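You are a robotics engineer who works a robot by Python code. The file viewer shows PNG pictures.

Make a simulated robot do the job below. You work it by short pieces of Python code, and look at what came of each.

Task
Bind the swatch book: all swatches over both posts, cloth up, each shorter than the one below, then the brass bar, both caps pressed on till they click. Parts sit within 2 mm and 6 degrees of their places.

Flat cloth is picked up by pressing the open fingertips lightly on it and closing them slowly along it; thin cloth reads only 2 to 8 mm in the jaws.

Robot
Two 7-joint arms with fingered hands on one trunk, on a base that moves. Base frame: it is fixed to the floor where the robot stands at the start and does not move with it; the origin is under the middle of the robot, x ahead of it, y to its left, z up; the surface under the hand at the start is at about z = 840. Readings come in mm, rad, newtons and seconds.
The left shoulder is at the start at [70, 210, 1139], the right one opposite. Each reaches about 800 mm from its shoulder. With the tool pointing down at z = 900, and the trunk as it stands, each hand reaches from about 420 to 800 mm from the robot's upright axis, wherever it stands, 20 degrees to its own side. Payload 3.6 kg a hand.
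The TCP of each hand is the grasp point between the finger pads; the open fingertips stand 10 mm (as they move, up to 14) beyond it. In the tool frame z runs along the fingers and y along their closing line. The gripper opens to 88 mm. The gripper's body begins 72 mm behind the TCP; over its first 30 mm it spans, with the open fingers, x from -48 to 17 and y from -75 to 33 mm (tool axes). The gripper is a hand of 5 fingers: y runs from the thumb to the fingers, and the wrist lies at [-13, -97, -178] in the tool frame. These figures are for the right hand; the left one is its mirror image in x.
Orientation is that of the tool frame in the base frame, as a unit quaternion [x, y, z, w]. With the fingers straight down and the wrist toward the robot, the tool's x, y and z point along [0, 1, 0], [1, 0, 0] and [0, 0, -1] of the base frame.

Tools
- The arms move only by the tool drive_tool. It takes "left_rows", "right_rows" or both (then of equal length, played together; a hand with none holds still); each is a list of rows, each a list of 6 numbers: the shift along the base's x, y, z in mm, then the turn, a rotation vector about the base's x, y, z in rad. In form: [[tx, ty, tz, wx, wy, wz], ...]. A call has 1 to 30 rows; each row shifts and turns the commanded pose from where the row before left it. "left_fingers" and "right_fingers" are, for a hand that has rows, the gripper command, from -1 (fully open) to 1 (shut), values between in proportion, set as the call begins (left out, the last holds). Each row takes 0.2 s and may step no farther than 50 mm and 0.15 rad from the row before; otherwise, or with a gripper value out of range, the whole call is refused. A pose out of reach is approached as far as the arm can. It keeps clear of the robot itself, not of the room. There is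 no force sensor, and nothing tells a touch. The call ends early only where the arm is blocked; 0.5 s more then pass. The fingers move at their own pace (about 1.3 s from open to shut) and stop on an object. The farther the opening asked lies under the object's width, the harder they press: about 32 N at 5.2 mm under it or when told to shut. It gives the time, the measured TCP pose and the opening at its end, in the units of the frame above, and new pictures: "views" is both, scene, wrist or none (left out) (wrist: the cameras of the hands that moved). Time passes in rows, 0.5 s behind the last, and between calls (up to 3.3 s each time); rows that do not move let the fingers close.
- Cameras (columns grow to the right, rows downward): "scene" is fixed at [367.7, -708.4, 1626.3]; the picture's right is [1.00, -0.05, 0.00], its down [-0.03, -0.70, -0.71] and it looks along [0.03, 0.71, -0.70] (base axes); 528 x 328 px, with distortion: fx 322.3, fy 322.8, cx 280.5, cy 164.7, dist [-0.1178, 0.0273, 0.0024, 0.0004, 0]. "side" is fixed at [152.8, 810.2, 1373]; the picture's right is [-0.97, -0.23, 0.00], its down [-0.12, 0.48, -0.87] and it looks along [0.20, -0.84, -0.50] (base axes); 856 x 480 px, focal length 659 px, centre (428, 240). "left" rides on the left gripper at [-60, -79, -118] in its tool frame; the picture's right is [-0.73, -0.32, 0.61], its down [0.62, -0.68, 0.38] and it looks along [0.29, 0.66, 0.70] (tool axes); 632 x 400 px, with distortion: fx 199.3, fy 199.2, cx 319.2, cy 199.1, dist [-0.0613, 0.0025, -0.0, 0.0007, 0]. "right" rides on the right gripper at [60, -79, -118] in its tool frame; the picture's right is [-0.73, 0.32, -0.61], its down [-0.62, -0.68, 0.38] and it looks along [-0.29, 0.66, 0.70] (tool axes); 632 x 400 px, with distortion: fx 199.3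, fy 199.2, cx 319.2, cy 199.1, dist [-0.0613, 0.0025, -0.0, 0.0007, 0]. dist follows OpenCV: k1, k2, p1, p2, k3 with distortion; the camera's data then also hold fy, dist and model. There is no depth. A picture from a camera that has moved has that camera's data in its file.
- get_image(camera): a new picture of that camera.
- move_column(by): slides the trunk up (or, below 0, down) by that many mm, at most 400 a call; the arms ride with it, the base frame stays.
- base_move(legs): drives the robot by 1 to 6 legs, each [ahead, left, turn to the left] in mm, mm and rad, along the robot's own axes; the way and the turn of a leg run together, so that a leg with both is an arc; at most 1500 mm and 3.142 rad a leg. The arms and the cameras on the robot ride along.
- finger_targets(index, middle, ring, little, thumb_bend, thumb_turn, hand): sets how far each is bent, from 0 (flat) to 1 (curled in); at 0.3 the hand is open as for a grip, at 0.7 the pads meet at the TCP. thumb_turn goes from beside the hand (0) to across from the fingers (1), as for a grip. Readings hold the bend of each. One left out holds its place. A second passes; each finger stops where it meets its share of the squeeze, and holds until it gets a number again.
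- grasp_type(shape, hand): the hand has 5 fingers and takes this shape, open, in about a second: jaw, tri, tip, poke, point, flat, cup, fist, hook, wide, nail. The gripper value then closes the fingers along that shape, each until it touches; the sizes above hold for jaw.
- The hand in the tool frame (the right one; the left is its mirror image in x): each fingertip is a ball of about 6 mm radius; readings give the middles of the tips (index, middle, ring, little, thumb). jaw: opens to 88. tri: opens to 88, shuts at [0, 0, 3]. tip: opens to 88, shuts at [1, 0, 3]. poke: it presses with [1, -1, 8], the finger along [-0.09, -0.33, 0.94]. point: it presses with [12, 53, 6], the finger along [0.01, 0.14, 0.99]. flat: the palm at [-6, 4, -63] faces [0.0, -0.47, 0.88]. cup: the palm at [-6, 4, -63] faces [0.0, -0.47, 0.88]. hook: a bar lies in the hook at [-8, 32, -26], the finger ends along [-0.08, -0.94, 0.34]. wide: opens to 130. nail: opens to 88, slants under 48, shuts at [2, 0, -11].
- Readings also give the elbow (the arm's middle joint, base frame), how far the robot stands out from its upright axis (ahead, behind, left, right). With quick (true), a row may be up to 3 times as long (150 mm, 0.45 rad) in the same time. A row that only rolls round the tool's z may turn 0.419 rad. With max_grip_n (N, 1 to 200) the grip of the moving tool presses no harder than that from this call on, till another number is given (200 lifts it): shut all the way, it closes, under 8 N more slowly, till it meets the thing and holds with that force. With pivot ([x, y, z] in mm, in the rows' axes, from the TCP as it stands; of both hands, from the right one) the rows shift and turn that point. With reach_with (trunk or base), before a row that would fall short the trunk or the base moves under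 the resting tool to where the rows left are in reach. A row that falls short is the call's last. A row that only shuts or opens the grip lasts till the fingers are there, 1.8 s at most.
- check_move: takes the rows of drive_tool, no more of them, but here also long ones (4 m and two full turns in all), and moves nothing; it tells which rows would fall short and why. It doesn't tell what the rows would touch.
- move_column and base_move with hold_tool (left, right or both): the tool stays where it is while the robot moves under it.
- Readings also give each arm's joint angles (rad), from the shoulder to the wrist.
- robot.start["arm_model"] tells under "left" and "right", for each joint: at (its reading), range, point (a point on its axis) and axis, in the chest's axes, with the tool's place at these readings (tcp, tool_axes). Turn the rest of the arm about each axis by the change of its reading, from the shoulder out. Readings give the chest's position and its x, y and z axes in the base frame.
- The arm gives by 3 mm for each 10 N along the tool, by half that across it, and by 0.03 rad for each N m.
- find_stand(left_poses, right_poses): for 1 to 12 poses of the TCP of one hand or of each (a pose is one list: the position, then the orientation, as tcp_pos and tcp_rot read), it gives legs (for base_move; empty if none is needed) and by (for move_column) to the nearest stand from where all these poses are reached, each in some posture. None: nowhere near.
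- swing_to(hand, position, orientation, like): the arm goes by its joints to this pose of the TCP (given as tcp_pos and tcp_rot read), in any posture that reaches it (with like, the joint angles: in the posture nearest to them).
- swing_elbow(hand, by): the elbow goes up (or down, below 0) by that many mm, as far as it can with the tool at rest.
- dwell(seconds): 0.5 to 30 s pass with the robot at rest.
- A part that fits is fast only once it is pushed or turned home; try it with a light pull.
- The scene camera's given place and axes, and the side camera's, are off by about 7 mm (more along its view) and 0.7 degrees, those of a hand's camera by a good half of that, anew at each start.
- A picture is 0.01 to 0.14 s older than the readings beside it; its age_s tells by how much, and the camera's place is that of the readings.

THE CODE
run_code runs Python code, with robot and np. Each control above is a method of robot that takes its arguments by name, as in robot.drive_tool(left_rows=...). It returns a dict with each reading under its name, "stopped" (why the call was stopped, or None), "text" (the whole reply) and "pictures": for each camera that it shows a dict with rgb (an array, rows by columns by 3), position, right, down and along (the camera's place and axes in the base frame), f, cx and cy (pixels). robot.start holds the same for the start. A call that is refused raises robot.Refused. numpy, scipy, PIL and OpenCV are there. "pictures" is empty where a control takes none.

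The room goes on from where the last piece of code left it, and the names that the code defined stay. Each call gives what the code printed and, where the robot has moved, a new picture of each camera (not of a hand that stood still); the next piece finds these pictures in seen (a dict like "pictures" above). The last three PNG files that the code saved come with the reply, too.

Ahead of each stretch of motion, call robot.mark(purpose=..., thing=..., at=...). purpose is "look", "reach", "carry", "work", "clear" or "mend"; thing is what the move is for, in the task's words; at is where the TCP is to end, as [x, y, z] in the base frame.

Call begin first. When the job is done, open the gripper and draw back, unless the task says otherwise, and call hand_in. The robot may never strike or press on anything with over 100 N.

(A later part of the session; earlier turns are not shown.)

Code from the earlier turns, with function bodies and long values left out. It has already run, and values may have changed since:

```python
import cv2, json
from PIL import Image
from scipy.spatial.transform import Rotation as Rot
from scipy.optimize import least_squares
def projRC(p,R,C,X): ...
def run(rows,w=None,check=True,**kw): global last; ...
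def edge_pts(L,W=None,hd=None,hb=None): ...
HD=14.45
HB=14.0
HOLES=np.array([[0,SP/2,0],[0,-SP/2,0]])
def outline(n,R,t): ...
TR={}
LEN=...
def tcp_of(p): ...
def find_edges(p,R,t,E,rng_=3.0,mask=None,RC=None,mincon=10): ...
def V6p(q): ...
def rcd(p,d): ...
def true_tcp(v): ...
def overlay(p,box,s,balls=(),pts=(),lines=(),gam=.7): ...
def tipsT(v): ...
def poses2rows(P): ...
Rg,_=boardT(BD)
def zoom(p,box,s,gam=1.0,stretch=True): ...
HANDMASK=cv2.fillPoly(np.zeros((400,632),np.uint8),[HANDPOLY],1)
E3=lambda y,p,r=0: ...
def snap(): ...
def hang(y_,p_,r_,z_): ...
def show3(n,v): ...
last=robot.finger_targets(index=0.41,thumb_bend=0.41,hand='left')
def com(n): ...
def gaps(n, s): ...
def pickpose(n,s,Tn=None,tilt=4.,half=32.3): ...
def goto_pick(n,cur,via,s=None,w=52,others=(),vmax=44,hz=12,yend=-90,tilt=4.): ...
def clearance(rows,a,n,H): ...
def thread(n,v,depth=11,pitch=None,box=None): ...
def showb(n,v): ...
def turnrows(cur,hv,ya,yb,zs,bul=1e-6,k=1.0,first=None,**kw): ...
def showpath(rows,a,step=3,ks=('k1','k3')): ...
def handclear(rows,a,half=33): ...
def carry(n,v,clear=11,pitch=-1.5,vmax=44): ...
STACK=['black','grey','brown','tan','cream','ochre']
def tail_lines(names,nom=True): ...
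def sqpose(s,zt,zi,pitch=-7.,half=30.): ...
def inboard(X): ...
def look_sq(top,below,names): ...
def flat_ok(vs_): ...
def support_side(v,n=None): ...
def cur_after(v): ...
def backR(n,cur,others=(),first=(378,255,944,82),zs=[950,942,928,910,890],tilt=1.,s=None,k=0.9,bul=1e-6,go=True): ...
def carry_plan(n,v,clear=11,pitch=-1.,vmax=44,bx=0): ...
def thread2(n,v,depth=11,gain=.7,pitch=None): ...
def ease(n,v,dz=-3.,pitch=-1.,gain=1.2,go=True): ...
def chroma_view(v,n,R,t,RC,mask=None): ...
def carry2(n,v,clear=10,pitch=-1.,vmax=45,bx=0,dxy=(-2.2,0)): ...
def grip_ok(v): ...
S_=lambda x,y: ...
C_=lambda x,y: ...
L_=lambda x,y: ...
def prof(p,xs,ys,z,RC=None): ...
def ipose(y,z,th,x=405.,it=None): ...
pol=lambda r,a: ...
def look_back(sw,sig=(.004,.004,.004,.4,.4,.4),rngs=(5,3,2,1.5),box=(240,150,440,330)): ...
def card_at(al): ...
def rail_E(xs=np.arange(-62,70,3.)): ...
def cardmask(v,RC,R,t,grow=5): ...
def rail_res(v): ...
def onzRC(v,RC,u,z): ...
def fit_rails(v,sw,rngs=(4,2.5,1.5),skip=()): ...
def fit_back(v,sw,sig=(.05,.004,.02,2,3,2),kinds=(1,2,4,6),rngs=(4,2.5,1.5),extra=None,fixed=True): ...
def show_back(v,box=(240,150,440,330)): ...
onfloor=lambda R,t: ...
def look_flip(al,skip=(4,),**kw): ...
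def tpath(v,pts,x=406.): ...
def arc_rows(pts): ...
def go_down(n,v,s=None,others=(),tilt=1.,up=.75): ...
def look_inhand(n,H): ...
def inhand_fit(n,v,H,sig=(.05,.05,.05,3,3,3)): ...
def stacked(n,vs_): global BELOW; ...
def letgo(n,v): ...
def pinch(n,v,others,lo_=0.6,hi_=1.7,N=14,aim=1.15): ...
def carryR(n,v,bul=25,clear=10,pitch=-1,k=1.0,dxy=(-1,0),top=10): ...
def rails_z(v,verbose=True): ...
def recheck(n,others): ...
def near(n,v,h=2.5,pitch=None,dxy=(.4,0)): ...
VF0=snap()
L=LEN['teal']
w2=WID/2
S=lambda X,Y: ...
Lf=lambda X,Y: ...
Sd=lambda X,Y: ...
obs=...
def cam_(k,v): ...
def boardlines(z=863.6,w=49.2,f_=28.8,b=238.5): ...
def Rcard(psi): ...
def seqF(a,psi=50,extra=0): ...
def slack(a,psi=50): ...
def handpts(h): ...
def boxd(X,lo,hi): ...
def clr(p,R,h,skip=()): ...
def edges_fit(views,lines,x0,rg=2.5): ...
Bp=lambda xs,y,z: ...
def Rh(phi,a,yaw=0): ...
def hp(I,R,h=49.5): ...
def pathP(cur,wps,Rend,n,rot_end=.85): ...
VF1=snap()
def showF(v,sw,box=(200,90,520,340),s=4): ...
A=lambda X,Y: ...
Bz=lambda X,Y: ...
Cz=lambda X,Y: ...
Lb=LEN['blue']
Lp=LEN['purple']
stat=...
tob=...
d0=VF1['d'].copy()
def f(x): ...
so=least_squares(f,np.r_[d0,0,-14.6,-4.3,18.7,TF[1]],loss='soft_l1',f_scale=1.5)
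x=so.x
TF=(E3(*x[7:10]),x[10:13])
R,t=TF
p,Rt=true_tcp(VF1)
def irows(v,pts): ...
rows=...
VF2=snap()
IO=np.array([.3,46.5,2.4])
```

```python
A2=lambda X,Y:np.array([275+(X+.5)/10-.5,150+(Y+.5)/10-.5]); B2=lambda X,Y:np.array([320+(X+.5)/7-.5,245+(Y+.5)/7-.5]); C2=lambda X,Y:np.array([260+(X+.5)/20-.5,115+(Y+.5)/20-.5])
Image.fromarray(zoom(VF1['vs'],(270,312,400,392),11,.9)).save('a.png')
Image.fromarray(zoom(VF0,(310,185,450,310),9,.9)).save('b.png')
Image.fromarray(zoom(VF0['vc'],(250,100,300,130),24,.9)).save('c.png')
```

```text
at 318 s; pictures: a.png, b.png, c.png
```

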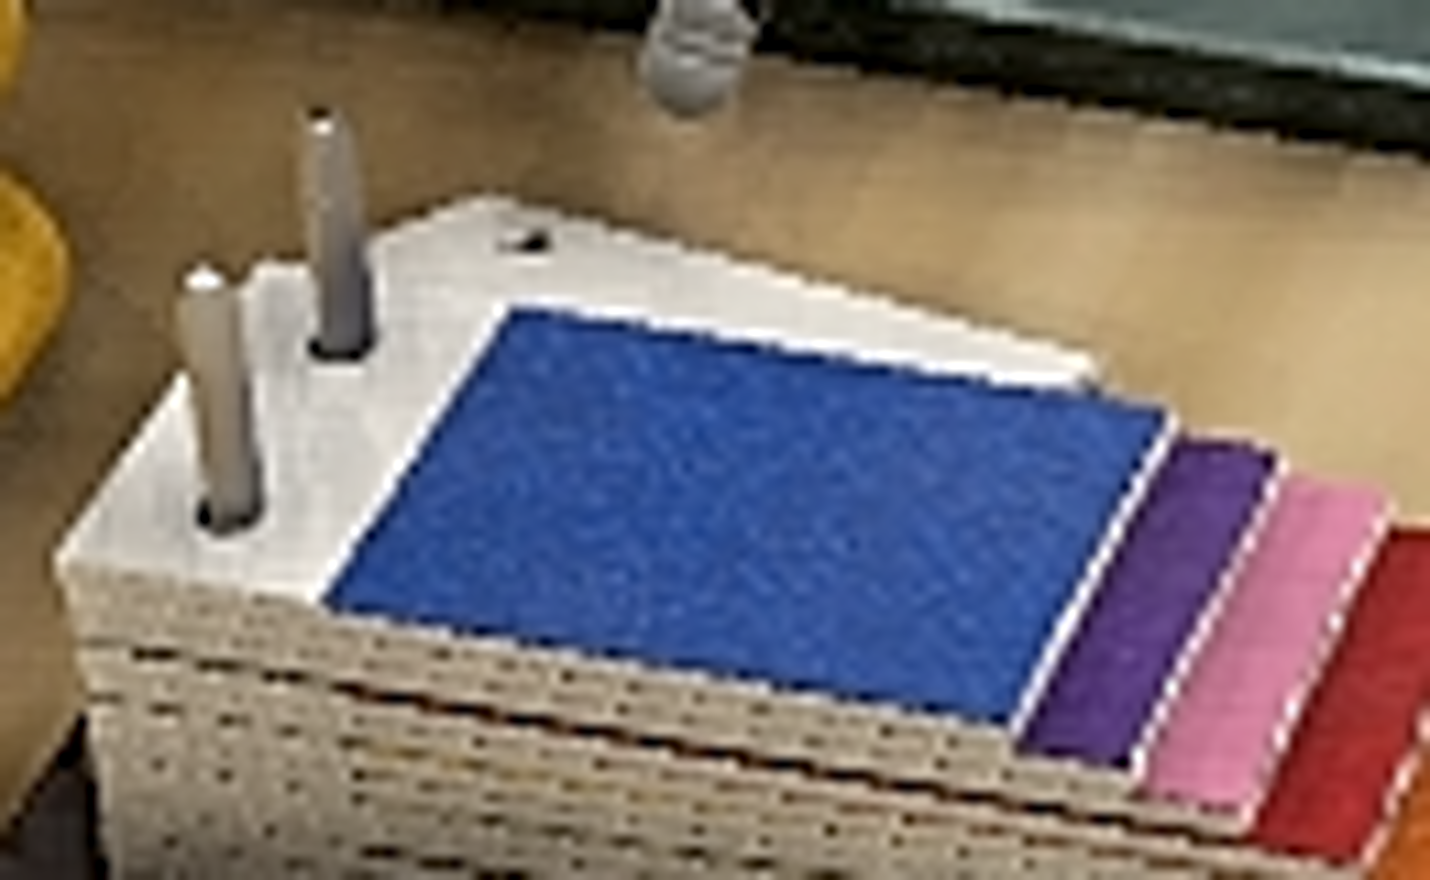

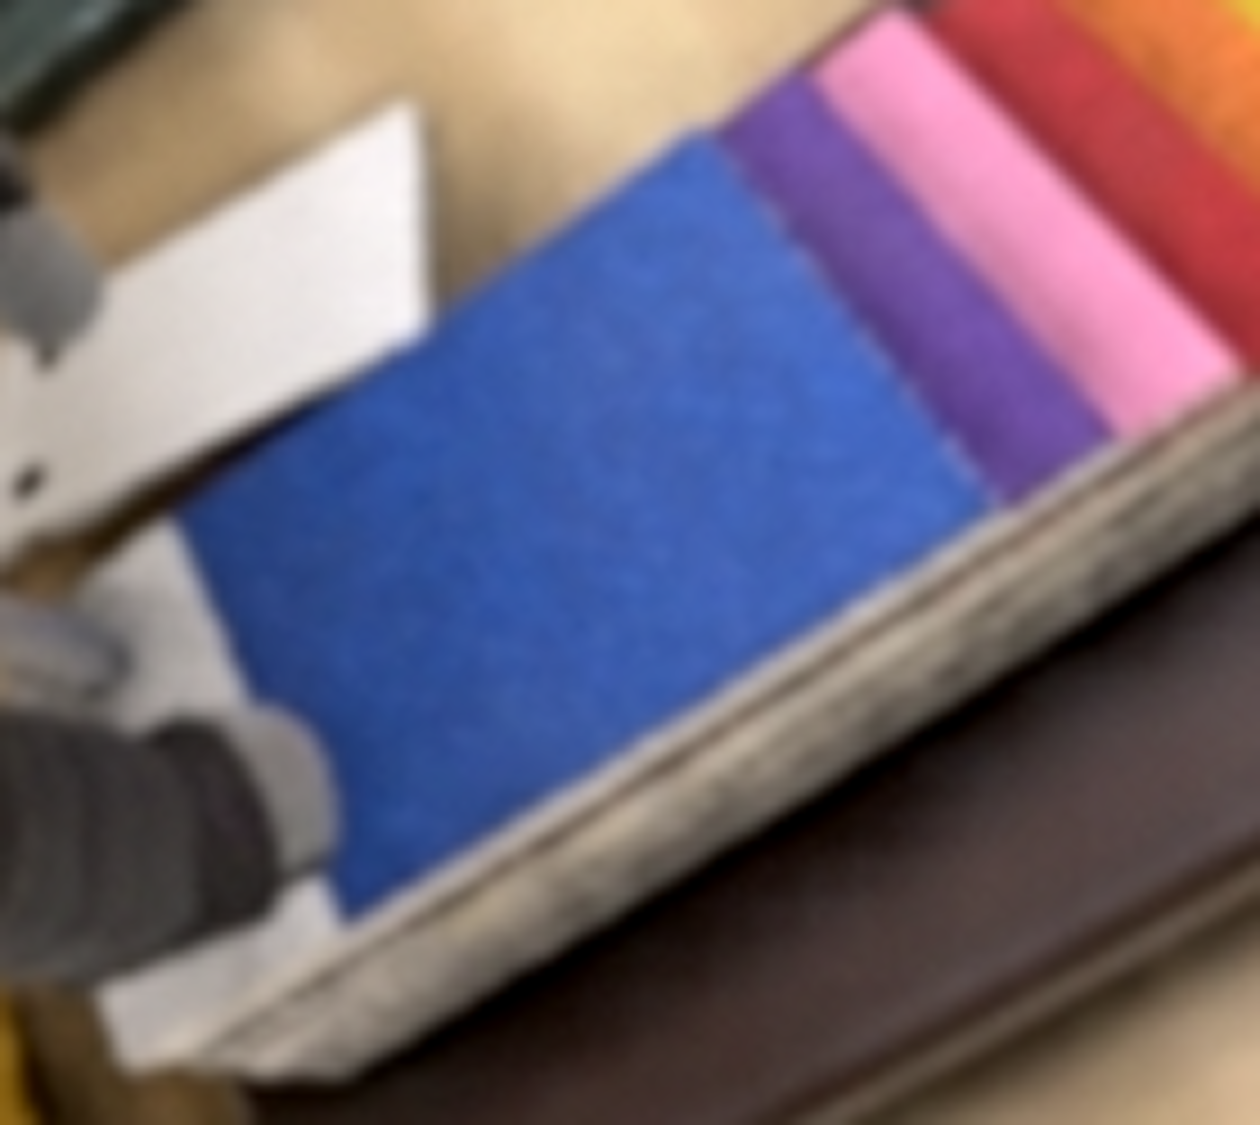

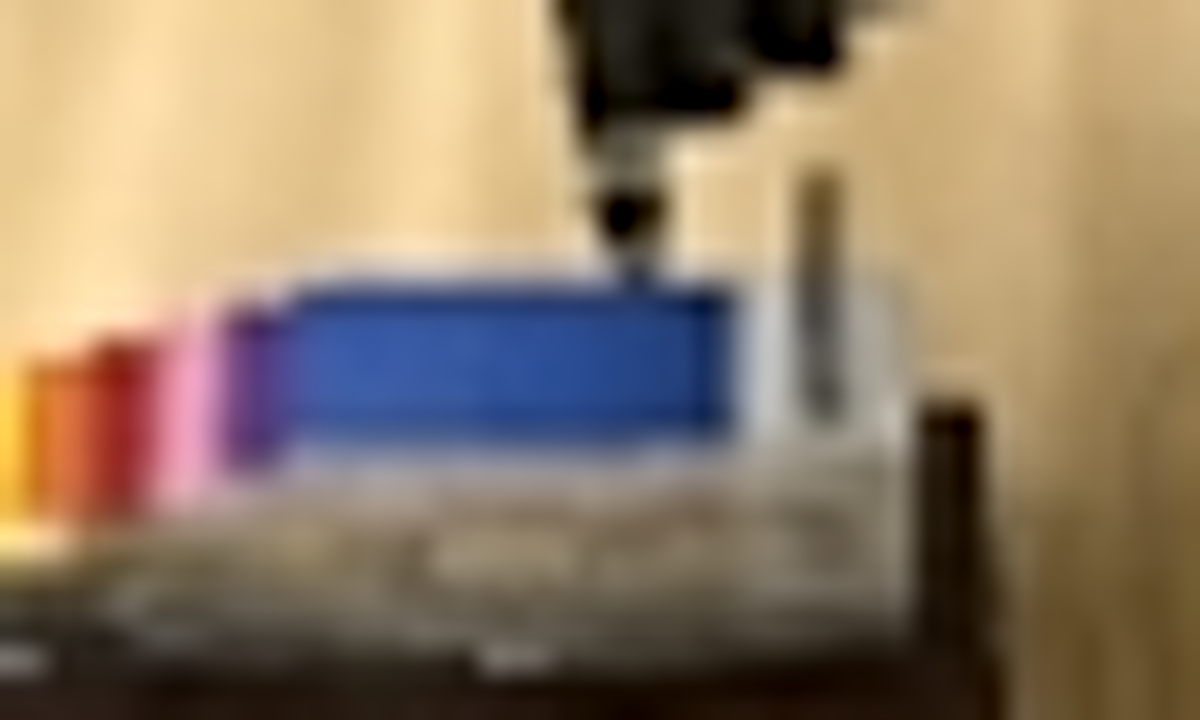

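```python
def ZZ(x0,y0,s): return lambda X,Y:np.array([x0+(X+.5)/s-.5,y0+(Y+.5)/s-.5])
S1=ZZ(270,312,11); W0=ZZ(310,185,9); C0=ZZ(250,100,24)
bl=dict(hm=(-HB,-w2,0),hp=(-HB,w2,0),tp=(HD-Lb,w2,0),tm=(HD-Lb,-w2,0),ep=(HD,w2,0),em=(HD,-w2,0),h0=HOLES[0],h1=HOLES[1])
OB=[('s','blue',bl['hm'],S1(512,305),.5),('s','blue',bl['hp'],S1(320,603),.5),('s','blue',bl['tm'],S1(1174,407),.5),('s','blue',bl['tp'],S1(1008,727),.5),('s','blue',bl['ep'],S1(55,557),.6),('s','blue',bl['h0'],S1(229,512),.5),('s','blue',bl['h1'],S1(341,345),.5),
 ('s','tip',0,S1(203,277),.5),('s','tip',1,S1(321,122),.5),
 ('c','blue',bl['hp'],C0(735,283),.7),('c','blue',bl['hm'],C0(738,447),.7),('c','blue',bl['tp'],C0(287,287),.7),('c','tip',0,C0(822,175),.8),
 (0,'blue',bl['hm'],W0(172,512),.5),(0,'blue',bl['hp'],W0(347,925),.5),(0,'blue',bl['tp'],W0(1000,503),.5),(0,'blue',bl['tm'],W0(699,127),.6),
 (1,'blue',bl['hm'],Bz(268,284),.5),(1,'blue',bl['hp'],Bz(470,575),.5),(1,'blue',bl['tp'],Bz(1181,482),.5),(1,'blue',bl['tm'],Bz(1003,122),.5),(1,'tip',1,Bz(162,622),.5),(1,'tip',0,Bz(295,788),.5),
 (2,'blue',bl['hm'],B2(247,310),.5),(2,'blue',bl['hp'],B2(487,646),.5),(2,'blue',bl['tp'],B2(1270,520),.5),(2,'blue',bl['tm'],B2(1052,88),.5),(2,'tip',1,B2(112,668),.5),(2,'tip',0,B2(272,868),.5),
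 (1,'board',(28.8,-1,1),A(468,838),1.)]
OB+=[({'l':0}.get(k,k),'t0',X,u,s) for k,X,u,s in obs]+[(1,'t0',X,u,.35) for X,u in tob]+[(1,'green',X,u,1.) for n_,X,u in stat if n_=='green']
OB+=[(2,'t1',(HD-L,-w2,0),A2(903,103),.4),(2,'t1',(HD-L,w2,0),A2(1147,662),.4),(2,'t1',(HD,w2,0),A2(287,1000),.7),(2,'t1',HOLES[0],A2(330,850),.4),(2,'t1',HOLES[1],A2(256,580),.5),
     ('c','t1',(HD-L,-w2,0),C2(222,560),.7),('c','t1',(HD-L,w2,0),C2(222,295),.7),('c','t1',(HD,-w2,0),C2(703,560),.8),('c','t1',HOLES[1],C2(617,502),.5)]
VW=[VF0,VF1,VF2]; D0=[np.r_[0,0,0,(np.array(v['r']['left_tcp_pos'])+[-.5,0,1.0]-tcp_of(v)[0])*.55] for v in VW]
def unp(x):
    return dict(d=[x[6*i:6*i+6] for i in range(3)],blue=(E3(x[18],x[19],x[20]),x[21:24]),tip=x[24:27],ztab=x[27],zb=x[28],wb=x[29],t0=(E3(*x[30:33]),x[33:36]),t1=(E3(*x[36:39]),x[39:42]))
def f(x):
    U=unp(x); r=[(U['d'][i]-D0[i])/np.r_[[.004]*3,[1.5]*3] for i in range(3)]
    r.append([x[19]/.3,x[20]/.3,(x[29]-48.4)/.5,(x[28]-862.3)/1.,(x[27]-842.8)/1.5]); r.append((x[21:23]-x[24:26])/.4)
    for k,o,X,u,s in OB:
        p,RC=(VW[k],rcd(VW[k],U['d'][k])) if k in (0,1,2) else cam_(k,VF0)
        if o=='tip': W=U['tip']+Rg@HOLES[X]
        elif o=='board': W=np.r_[U['tip'][:2],0]+Rg@[X[0],X[1]*U['wb'],U['zb']]
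        else: R,t=TR[o] if o=='green' else U[o]; W=R@np.array(X,float)+t
        r.append((projRC(p,*RC,W)-u)/s)
    for o in ('t0','t1'):
        R,t=U[o]; r.append([((R@[HD,-w2,-3.2]+t)[2]-U['ztab'])/.2])
        for xx in (-50,20): E_=np.r_[U['tip'][:2],0]+Rg@[xx,-U['wb'],U['zb']]; r.append([((E_-t)@R[:,2]+3.2)/.3])
    R,t=U['t1']; r.append([((R@[HD-L,-w2,-3.2]+t)[2]-U['ztab'])/.6])
    return np.concatenate(r)
x0=np.r_[np.concatenate(D0),-.87,0,0,434,295,903,433.5,295,933.5,842,862.3,48.4,-15,-5,19,TF[1],-1.2,0,26,455,228,856]
so=least_squares(f,x0,loss='soft_l1',f_scale=1.5); x=so.x; U=unp(x); sd=np.sqrt(np.diag(np.linalg.inv(so.jac.T@so.jac)))
for i in range(3): print(np.degrees(U['d'][i][:3]),U['d'][i][3:],'prior',D0[i][3:])
print('blue',x[18:24],sd[18:24]); print('tip',x[24:27],sd[24:27]); print('ztab,zb,wb',x[27:30],sd[27:30]); print('t0',x[30:36]); print('t1',x[36:42]); print(np.abs(so.fun).max(),np.sqrt((so.fun**2).mean()))
VF2['d']=U['d'][2]; VF1['d']=U['d'][1]; TF=U['t1']; T=tipsT(VF2); R,t=TF; print('index',T[0],'in card',(T[0]-t)@R,'thumb',T[4],'foot',R@[-30,-w2,-3.2]+t,'index before',tipsT(VF1)[0])
```

```text
[ 0.02  0.09 -0.07] [0.91 0.54 2.89] prior [0.1  0.34 1.11]
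[-0.01 -0.15 -0.05] [ 2.57 -1.69  1.4 ] prior [ 1.29 -1.1   1.  ]
[ 0.03 -0.08  0.09] [ 1.58 -2.19  1.48] prior [ 0.55 -0.66  1.08]
blue [ -1.22   0.03  -0.07 433.52 296.44 905.65] [0.18 0.18 0.23 0.27 0.44 0.41]
tip [433.31 295.85 933.85] [0.31 0.48 0.44]
ztab,zb,wb [841.63 863.03  48.63] [0.53 0.65 0.5 ]
t0 [-15.27  -4.72  18.43 457.56 208.72 853.45]
t1 [ -3.02  -0.47  27.48 455.59 225.11 855.7 ]
3.7786152658289245 0.7002916999589293
index [441.15 208.55 852.9 ] in card [-13.53 -16.69   5.4 ] thumb [416.93 270.15 923.42] foot [424.47 206.73 841.94] index before [439.44 177.52 862.07]
at 318 s; pictures: none, as the robot has not moved
```

```python
ZTAB=841.6; TP=U['tip'].copy(); ZBLUE=905.6
TR0={k:(v[0].copy(),v[1].copy()) for k,v in TR.items()}
def clr(p,R,h,skip=()):
    res={}
    for k,P in handpts(h).items():
        X=P[:,:3]@R.T+p; Q=(X-[TP[0],TP[1],0])@Rg; D={}
        D['table']=X[:,2]-ZTAB; D['board']=boxd(Q,(-238.5,-48.6,800),(28.8,48.6,863.))
        D['stack']=np.min([boxd(Q,(HD-LEN[m],-25,800),(HD,25,863+3.55*(i+1))) for i,m in enumerate(STACK)],0)
        D['post']=np.min([boxd(Q,(0,y,800),(0,y,932)) for y in (13.46,-13.46)],0)-2.5
        D['shirt']=boxd(X,(500,195,800),(740,420,902)); D['tray']=boxd(X,(330,-400,800),(690,125,862))
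        for o,d in D.items():
            if (k,o) not in skip: res[k+'-'+o]=round(float((d-P[:,3]).min()),1)
    return sorted(res.items(),key=lambda a:a[1])[:4]
cur=true_tcp(VF2); R1=Rot.from_euler('x',3,degrees=True).as_matrix()@cur[1]; Rm=Rot.from_euler('x',1.5,degrees=True).as_matrix()@cur[1]
pts=[((440,204,854),cur[1]),((435,197,853.5),Rm),((429,193.5,851),R1),((427,193.5,847.3),R1),((426.5,197,846.9),R1),((426.5,202,846.9),R1),((426.5,207,846.9),R1),((426.5,211.5,846.9),R1)]
P=[cur]+[(np.array(I)-R@IO,R) for I,R in pts]
for p,R in P[1:]+[(np.array([426.5,237,846.9])-R1@IO,R1)]: print((p+R@[0,-50.2,.6]).round(),clr(p,R,50,skip=(('index','table'),))[:2])
rows=poses2rows(P); run(rows); print(last['left_fingertips'])
def lookF(prev):
    v=snap(); v['d']=np.r_[prev['d'][:3],(prev['d'][3:]+(np.array(last['left_tcp_pos'])+[0,0,1.]-tcp_of(v)[0]))/2]; print(tcp_of(v)[0],v['d'][3:],'tips',tipsT(v)[[0,4]].round(1).tolist()); return v
def boardlines(z=863.,w=48.6,f_=28.8,b=238.5):
    P=[np.array([TP[0],TP[1],0])+Rg@[x,y,0] for x,y in ((f_,w),(f_,-w),(-b,-w),(-b,w))]
    return [np.linspace(P[i]+[0,0,z],P[(i+1)%4]+[0,0,z],30) for i in range(4)]+[np.linspace(P[1]+[0,0,ZTAB],P[2]+[0,0,ZTAB],30)]
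BLUE=U['blue']
def showF(v,sw,box=(230,130,550,400),s=4):
    T=tipsT(v)[[0,4]]; o=outline('teal',*sw); ln=o[:4]+o[5:]+boardlines()+outline('blue',*BLUE)
    Image.fromarray(overlay(v,box,s,[(X,6) for X in T],lines=ln)).save('a.png')
    Image.fromarray(np.vstack([overlay(v['vc'],(235,100,325,155),11,[(X,6) for X in T],lines=ln),overlay(v['vs'],(260,290,425,390),6,[(X,6) for X in T],lines=ln)])).save('b.png')
def ladder(th,xh=455.6):
    R=Rg@Rot.from_euler('x',th,degrees=True).as_matrix(); E_=np.r_[TP[:2],0]+Rg@[xh-TP[0],-48.6,863.]; l=(863-ZTAB)/np.sin(np.radians(th))
    return R,E_+R@[0,w2-l,3.5]
VF3=lookF(VF2); showF(VF3,ladder(35))
```

```text
[416. 266. 925.] [('thumb-stack', 11.7), ('thumb-post', 14.1)]
[411. 257. 926.] [('thumb-stack', 16.4), ('thumb-post', 23.9)]
[405. 251. 925.] [('thumb-stack', 19.3), ('index-tray', 28.8)]
[403. 251. 921.] [('thumb-stack', 17.0), ('index-tray', 27.0)]
[402. 255. 921.] [('thumb-stack', 14.0), ('index-tray', 30.0)]
[402. 260. 921.] [('thumb-stack', 10.6), ('thumb-post', 28.3)]
[402. 265. 921.] [('thumb-stack', 8.2), ('thumb-post', 25.7)]
[402. 269. 921.] [('thumb-stack', 7.4), ('thumb-post', 23.9)]
[402. 295. 921.] [('index-board', 6.1), ('thumb-stack', 7.3)]
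t 322.6 None [416.  236.  885.2] yaw -77.17 tilt [50.67 -3.48] w 83.0 q [-0.46  1.97 -0.57  2.07  0.85 -0.63 -0.06] el [ 290.  248. 1332.] chest 1248.3
[[0.4, 49.8, 2.1], [7.3, -3.5, -38.8], [21.6, -6.6, -45.7], [30.3, -7.4, -51.5], [-0.2, -50.2, 0.6]]
[414.54 235.76 884.57] [ 1.52 -0.97  1.56] tips [[428.9, 205.5, 847.9], [403.5, 266.5, 923.0]]
at 323 s; pictures: scene, left, side, a.png, b.png
```

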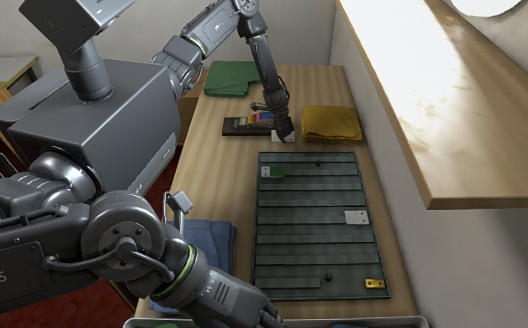

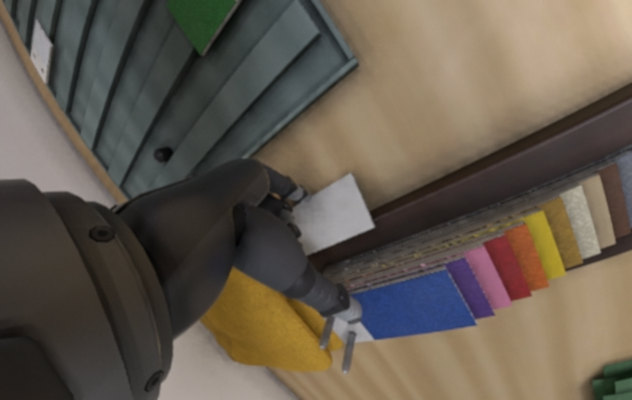

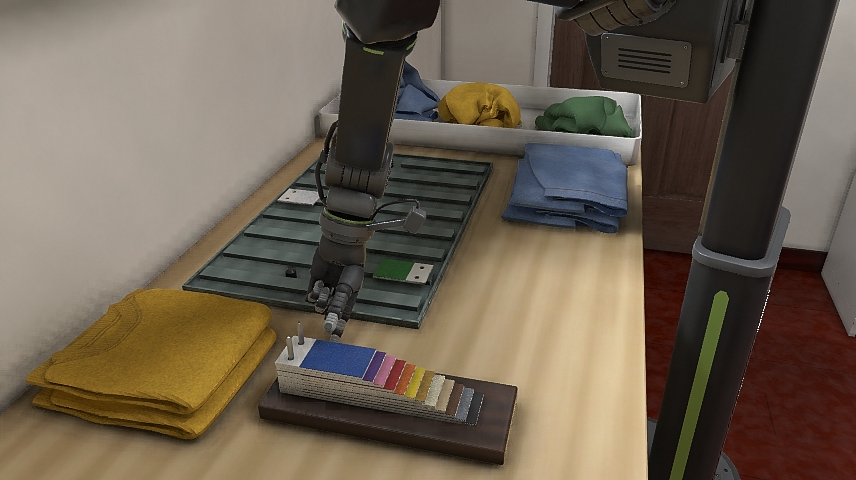

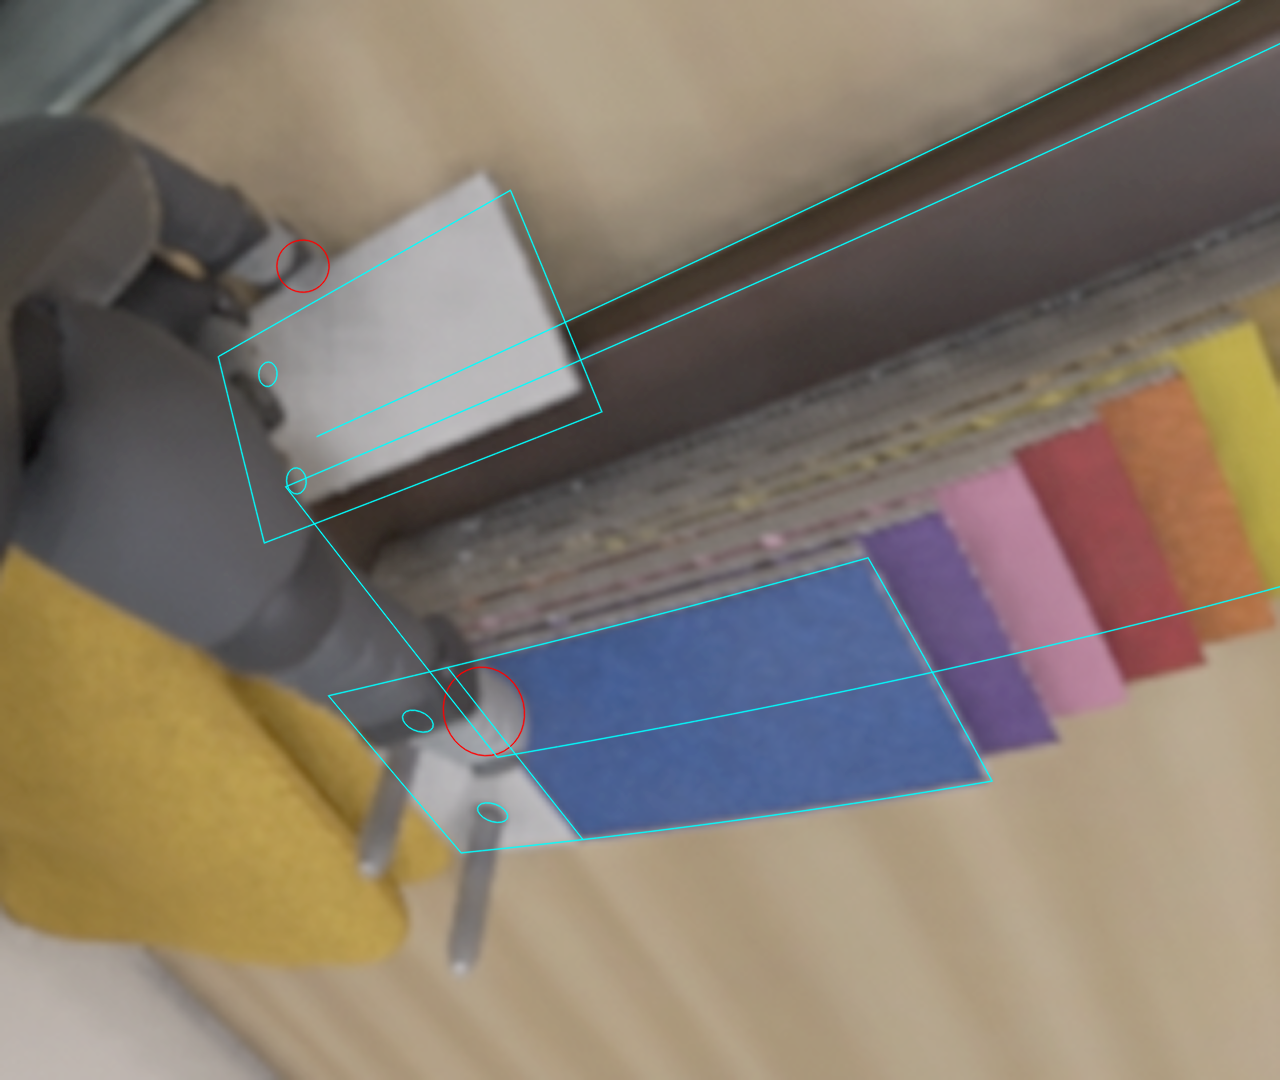

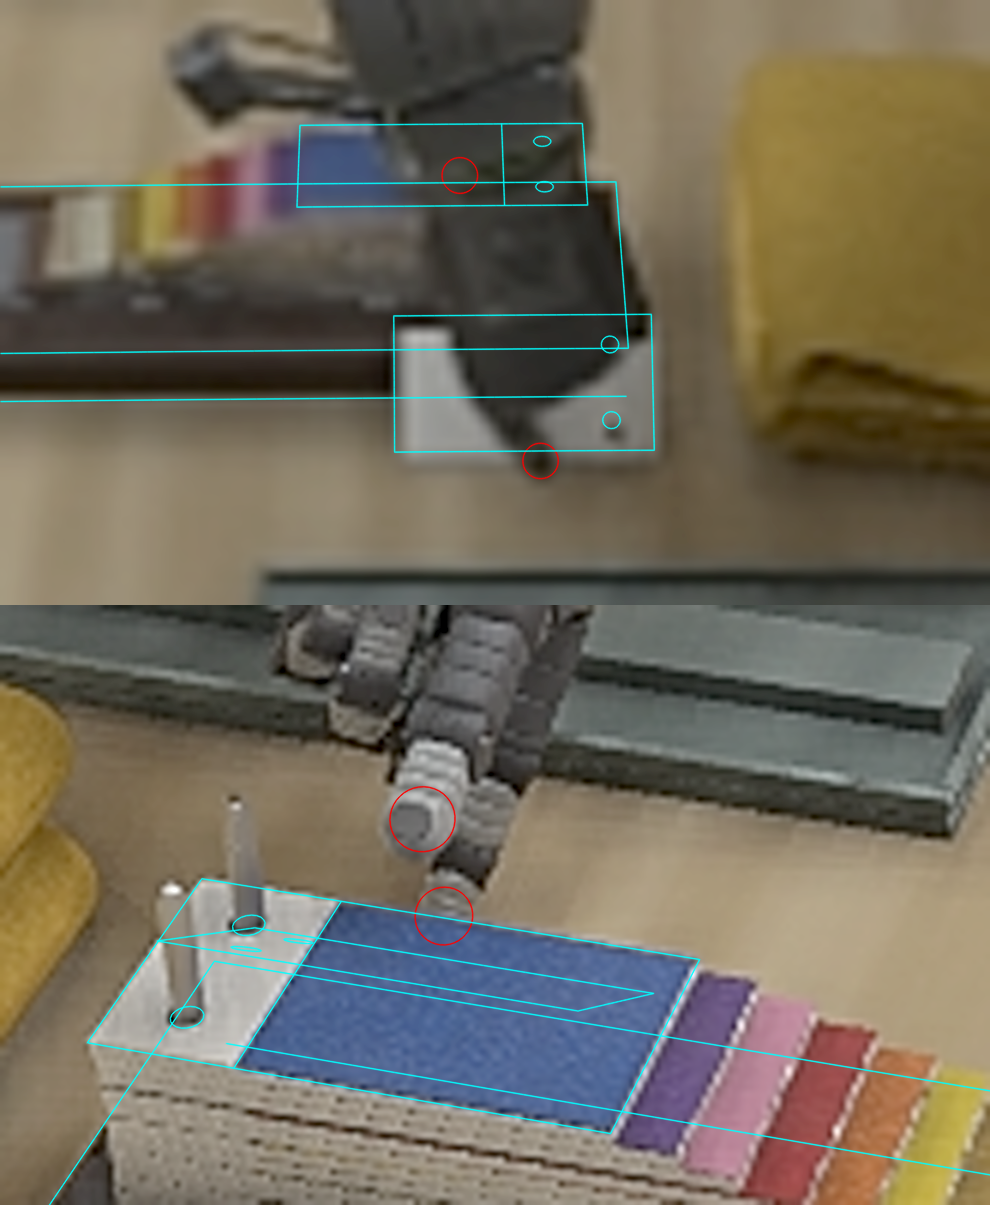

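```python
IO=np.array([.4,49.8,2.1])
run([[0,0,3.5,0,0,0],[0,1,2.5,0,0,0],[0,4,0,0,0,0],[0,4,0,0,0,0],[0,3,0,0,0,0]]); print(last['left_fingertips'])
VF4=lookF(VF3); showF(VF4,ladder(47,457))
```

```text
t 324.1 None [414.8 250.4 888. ] yaw -77.12 tilt [51.41 -3.15] w 77.7 q [-0.44  2.   -0.61  2.06  0.86 -0.59 -0.07] el [ 292.  243. 1338.] chest 1248.2
[[-1.0, 50.1, 1.6], [7.3, -3.5, -38.8], [21.6, -6.6, -45.7], [30.3, -7.4, -51.5], [-0.2, -50.2, 0.6]]
[415.26 251.13 889.53] [ 0.53 -0.85  0.51] tips [[427.2, 220.8, 851.2], [403.3, 281.5, 927.4]]
at 326 s; pictures: scene, left, side, a.png, b.png
```

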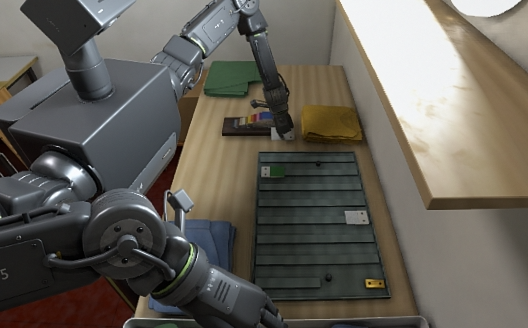

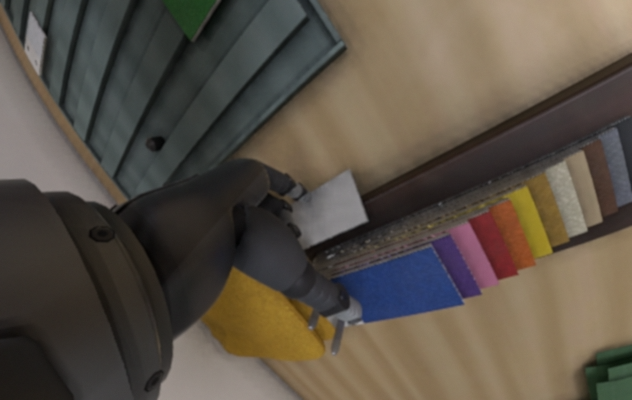

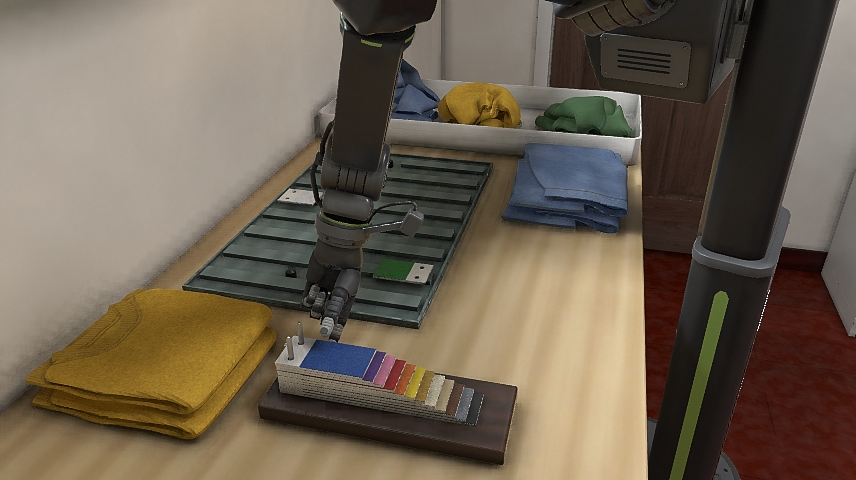

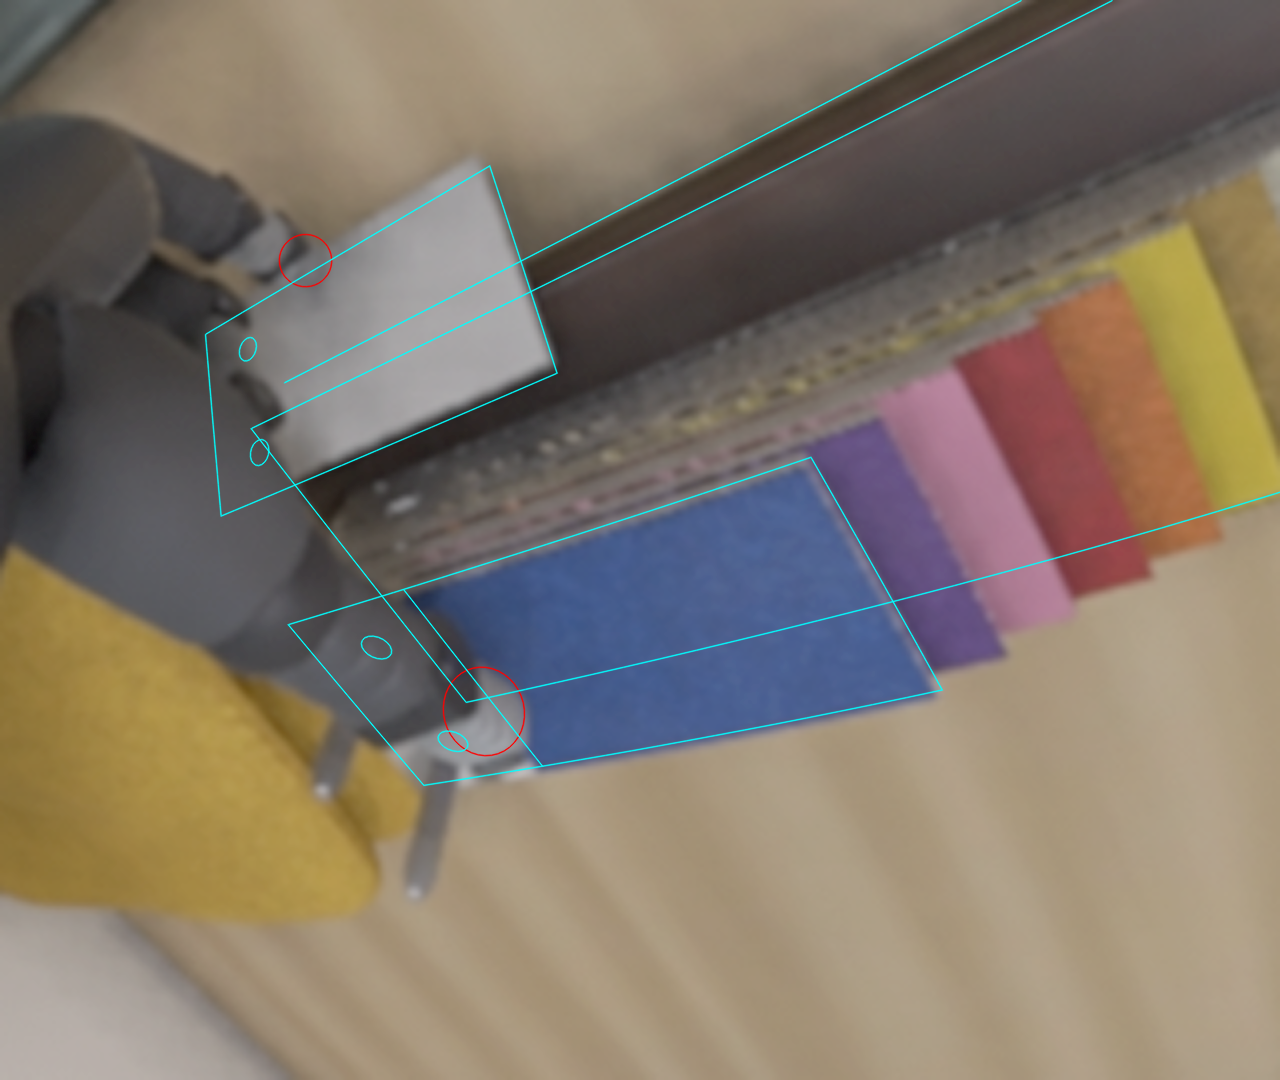

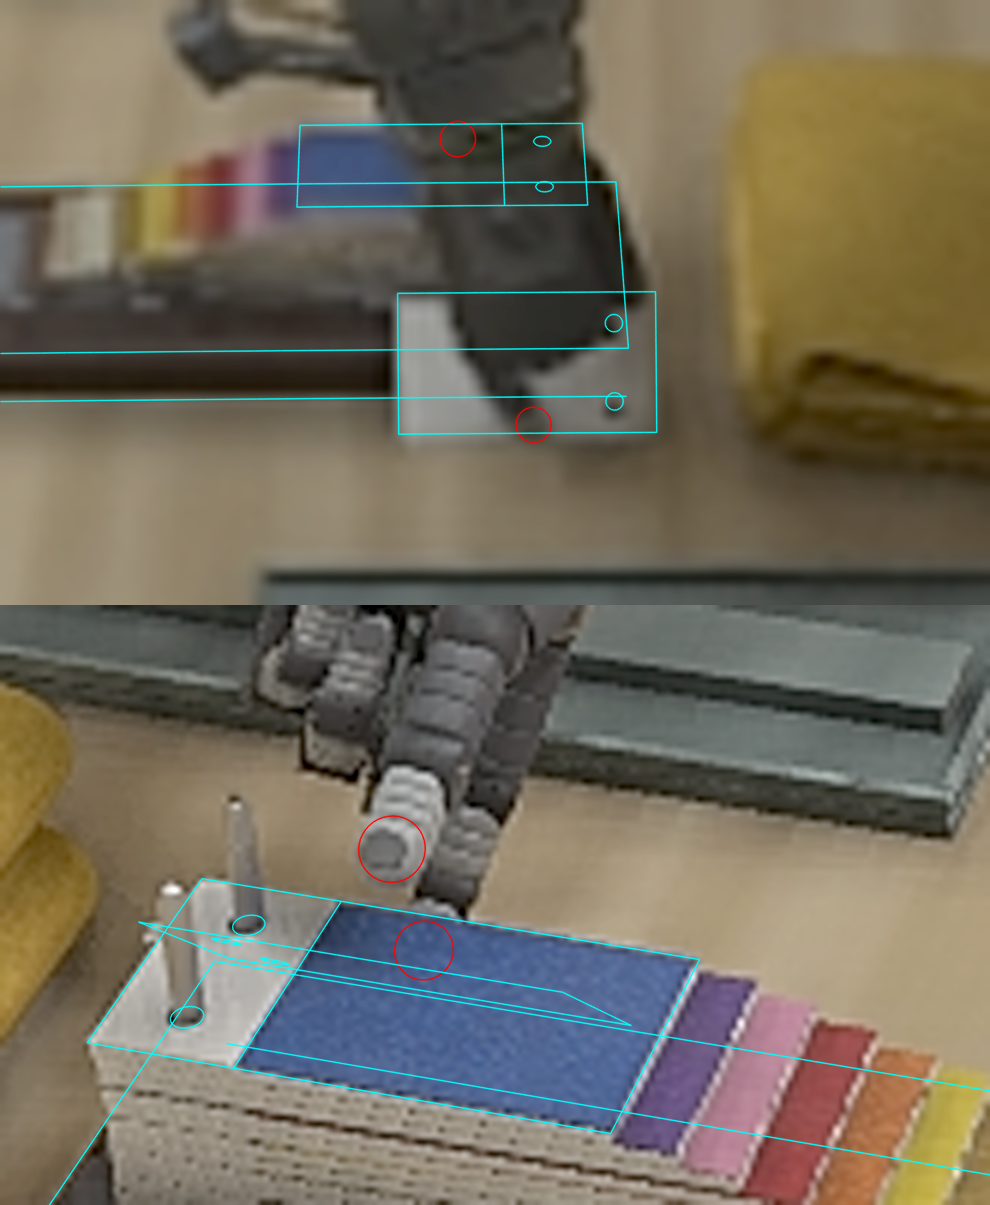

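```python
def tipblob(v,RC,W,r=4):
    u=projRC(v,*RC,W); x,y=int(round(u[0])),int(round(u[1]))
    if not(8<x<623 and 8<y<391): return None
    c=v['avg'][y-r:y+r+1,x-r:x+r+1,2]; j,i=np.unravel_index(c.argmax(),c.shape); c=v['avg'][y-r+j-2:y-r+j+3,x-r+i-2:x-r+i+3,2]; w=np.clip(c-(c.max()*.6+np.median(c)*.4),0,None)
    if c.max()-np.median(c)<14: return None
    g=np.arange(-2,3); return np.array([x-r+i+(w.sum(0)*g).sum()/w.sum(),y-r+j+(w.sum(1)*g).sum()/w.sum()])
def bluemap(v):
    q=dict(v); a=v['avg']; b=np.clip((a[...,2]-a[...,0])/(a.sum(-1)+20)*600,0,255); q['avg']=np.repeat(b[...,None],3,-1); return q
def regF(v,mask=None,sd=(.004,1.5),rngs=(4,2.5,1.5),tips=True):
    d0=v['d'].copy(); d=d0.copy(); sg=np.r_[[sd[0]]*3,[sd[1]]*3]; m=HANDMASK.copy().astype(np.uint8) if mask is None else mask.copy().astype(np.uint8)
    for X in tipsT(v)[[0,4]]: cv2.circle(m,tuple(int(c) for c in projRC(v,*rcd(v,d),X)),15,1,-1)
    q=bluemap(v); E=edge_pts(Lb); E=E[np.isin(E[:,4],(0,1,3,4))]
    for rg in rngs:
        RC=rcd(v,d); uv,nn,con,nr=find_edges(q,*BLUE,E,rg,m,RC,25); u2,_,c2,_=find_edges(v,*BLUE,E,rg,m,RC,10); uv[E[:,4]==4]=u2[E[:,4]==4]
        ok=np.isfinite(uv[:,0]); X=np.c_[E[ok,:2],np.zeros(ok.sum())]@BLUE[0].T+BLUE[1]; s=np.where(E[ok,4]==4,1.6,.9)
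        tb=[(TP+Rg@h,tipblob(v,RC,TP+Rg@h)) for h in HOLES] if tips else []; tb=[a for a in tb if a[1] is not None]
        def f(d):
            RC=rcd(v,d); r=np.concatenate([((projRC(v,*RC,X)-uv[ok])*nn[ok]).sum(1)/s]+[(projRC(v,*RC,W)-u)/.3 for W,u in tb]); return np.r_[(d-d0)/sg,np.sign(r)*1.5*np.sqrt(np.log1p((r/1.5)**2))]
        so=least_squares(f,d,x_scale=sg); d=so.x
    v['d']=d; print('reg',np.degrees(d[:3]).round(2),d[3:].round(2),'n',ok.sum(),len(tb),'sd',np.sqrt(np.diag(np.linalg.inv(so.jac.T@so.jac)))[3:].round(2),'tcp',true_tcp(v)[0].round(1))
def fit_ladder(v,th,xh):
    x=np.array([th,xh,0,0.]); RC=rcd(v,v['d']); m=HANDMASK.copy().astype(np.uint8); cv2.circle(m,tuple(int(c) for c in projRC(v,*RC,tipsT(v)[0])),12,1,-1)
    def pose(x): R,t=ladder(x[0],x[1]); dR=Rot.from_rotvec(R[:,2]*np.radians(x[2])).as_matrix(); c=t+R@[-30,0,0]; return dR@R,dR@(t-c)+c+[0,x[3],0]
    E=edge_pts(L); E=E[E[:,4]!=3]
    for rg in (5,3,2,1.5):
        uv,nn,con,nr=find_edges(v,*pose(x),E,rg,m,RC,10); ok=np.isfinite(uv[:,0]); X=np.c_[E[ok,:2],np.zeros(ok.sum())]
        def f(x): R,t=pose(x); return np.r_[((projRC(v,*RC,X@R.T+t)-uv[ok])*nn[ok]).sum(1)/.5,x[2]/2,x[3]/.7]
        x=least_squares(f,x,loss='soft_l1').x
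    R,t=pose(x); T=tipsT(v); print('ladder th,xh,spin,dy',x.round(1),ok.sum(),'index',T[0].round(1),'in card',((T[0]-t)@R).round(1),'thumb',T[4].round(1)); v['sw']=(R,t); return x
for v_,th in ((VF3,30),(VF4,43)):
    regF(v_); fit_ladder(v_,th,457)
showF(VF4,VF4['sw']); Image.fromarray(np.hstack([zoom(v_,(265,160,335,230),9,.9) for v_ in (VF3,VF4)])).save('c.png')
```

```text
reg [ 0.39 -0.06  0.04] [ 0.48 -1.23  1.77] n 71 2 sd [0.29 0.36 0.37] tcp [415.  234.5 886.3]
ladder th,xh,spin,dy [ 30.1 456.8   0.1  -0.1] 52 index [427.8 205.4 847.9] in card [-27.1 -25.3   4.5] thumb [402.5 266.  923.4]
reg [0.4  0.04 0.09] [-1.18 -1.78  0.12] n 59 2 sd [0.27 0.28 0.3 ] tcp [414.1 249.3 889.6]
ladder th,xh,spin,dy [ 43.1 455.7   0.5  -1.2] 50 index [425.4 220.1 850.6] in card [-28.9 -20.5   5.3] thumb [401.7 280.3 927.2]
at 326 s; pictures: a.png, b.png, c.png
```

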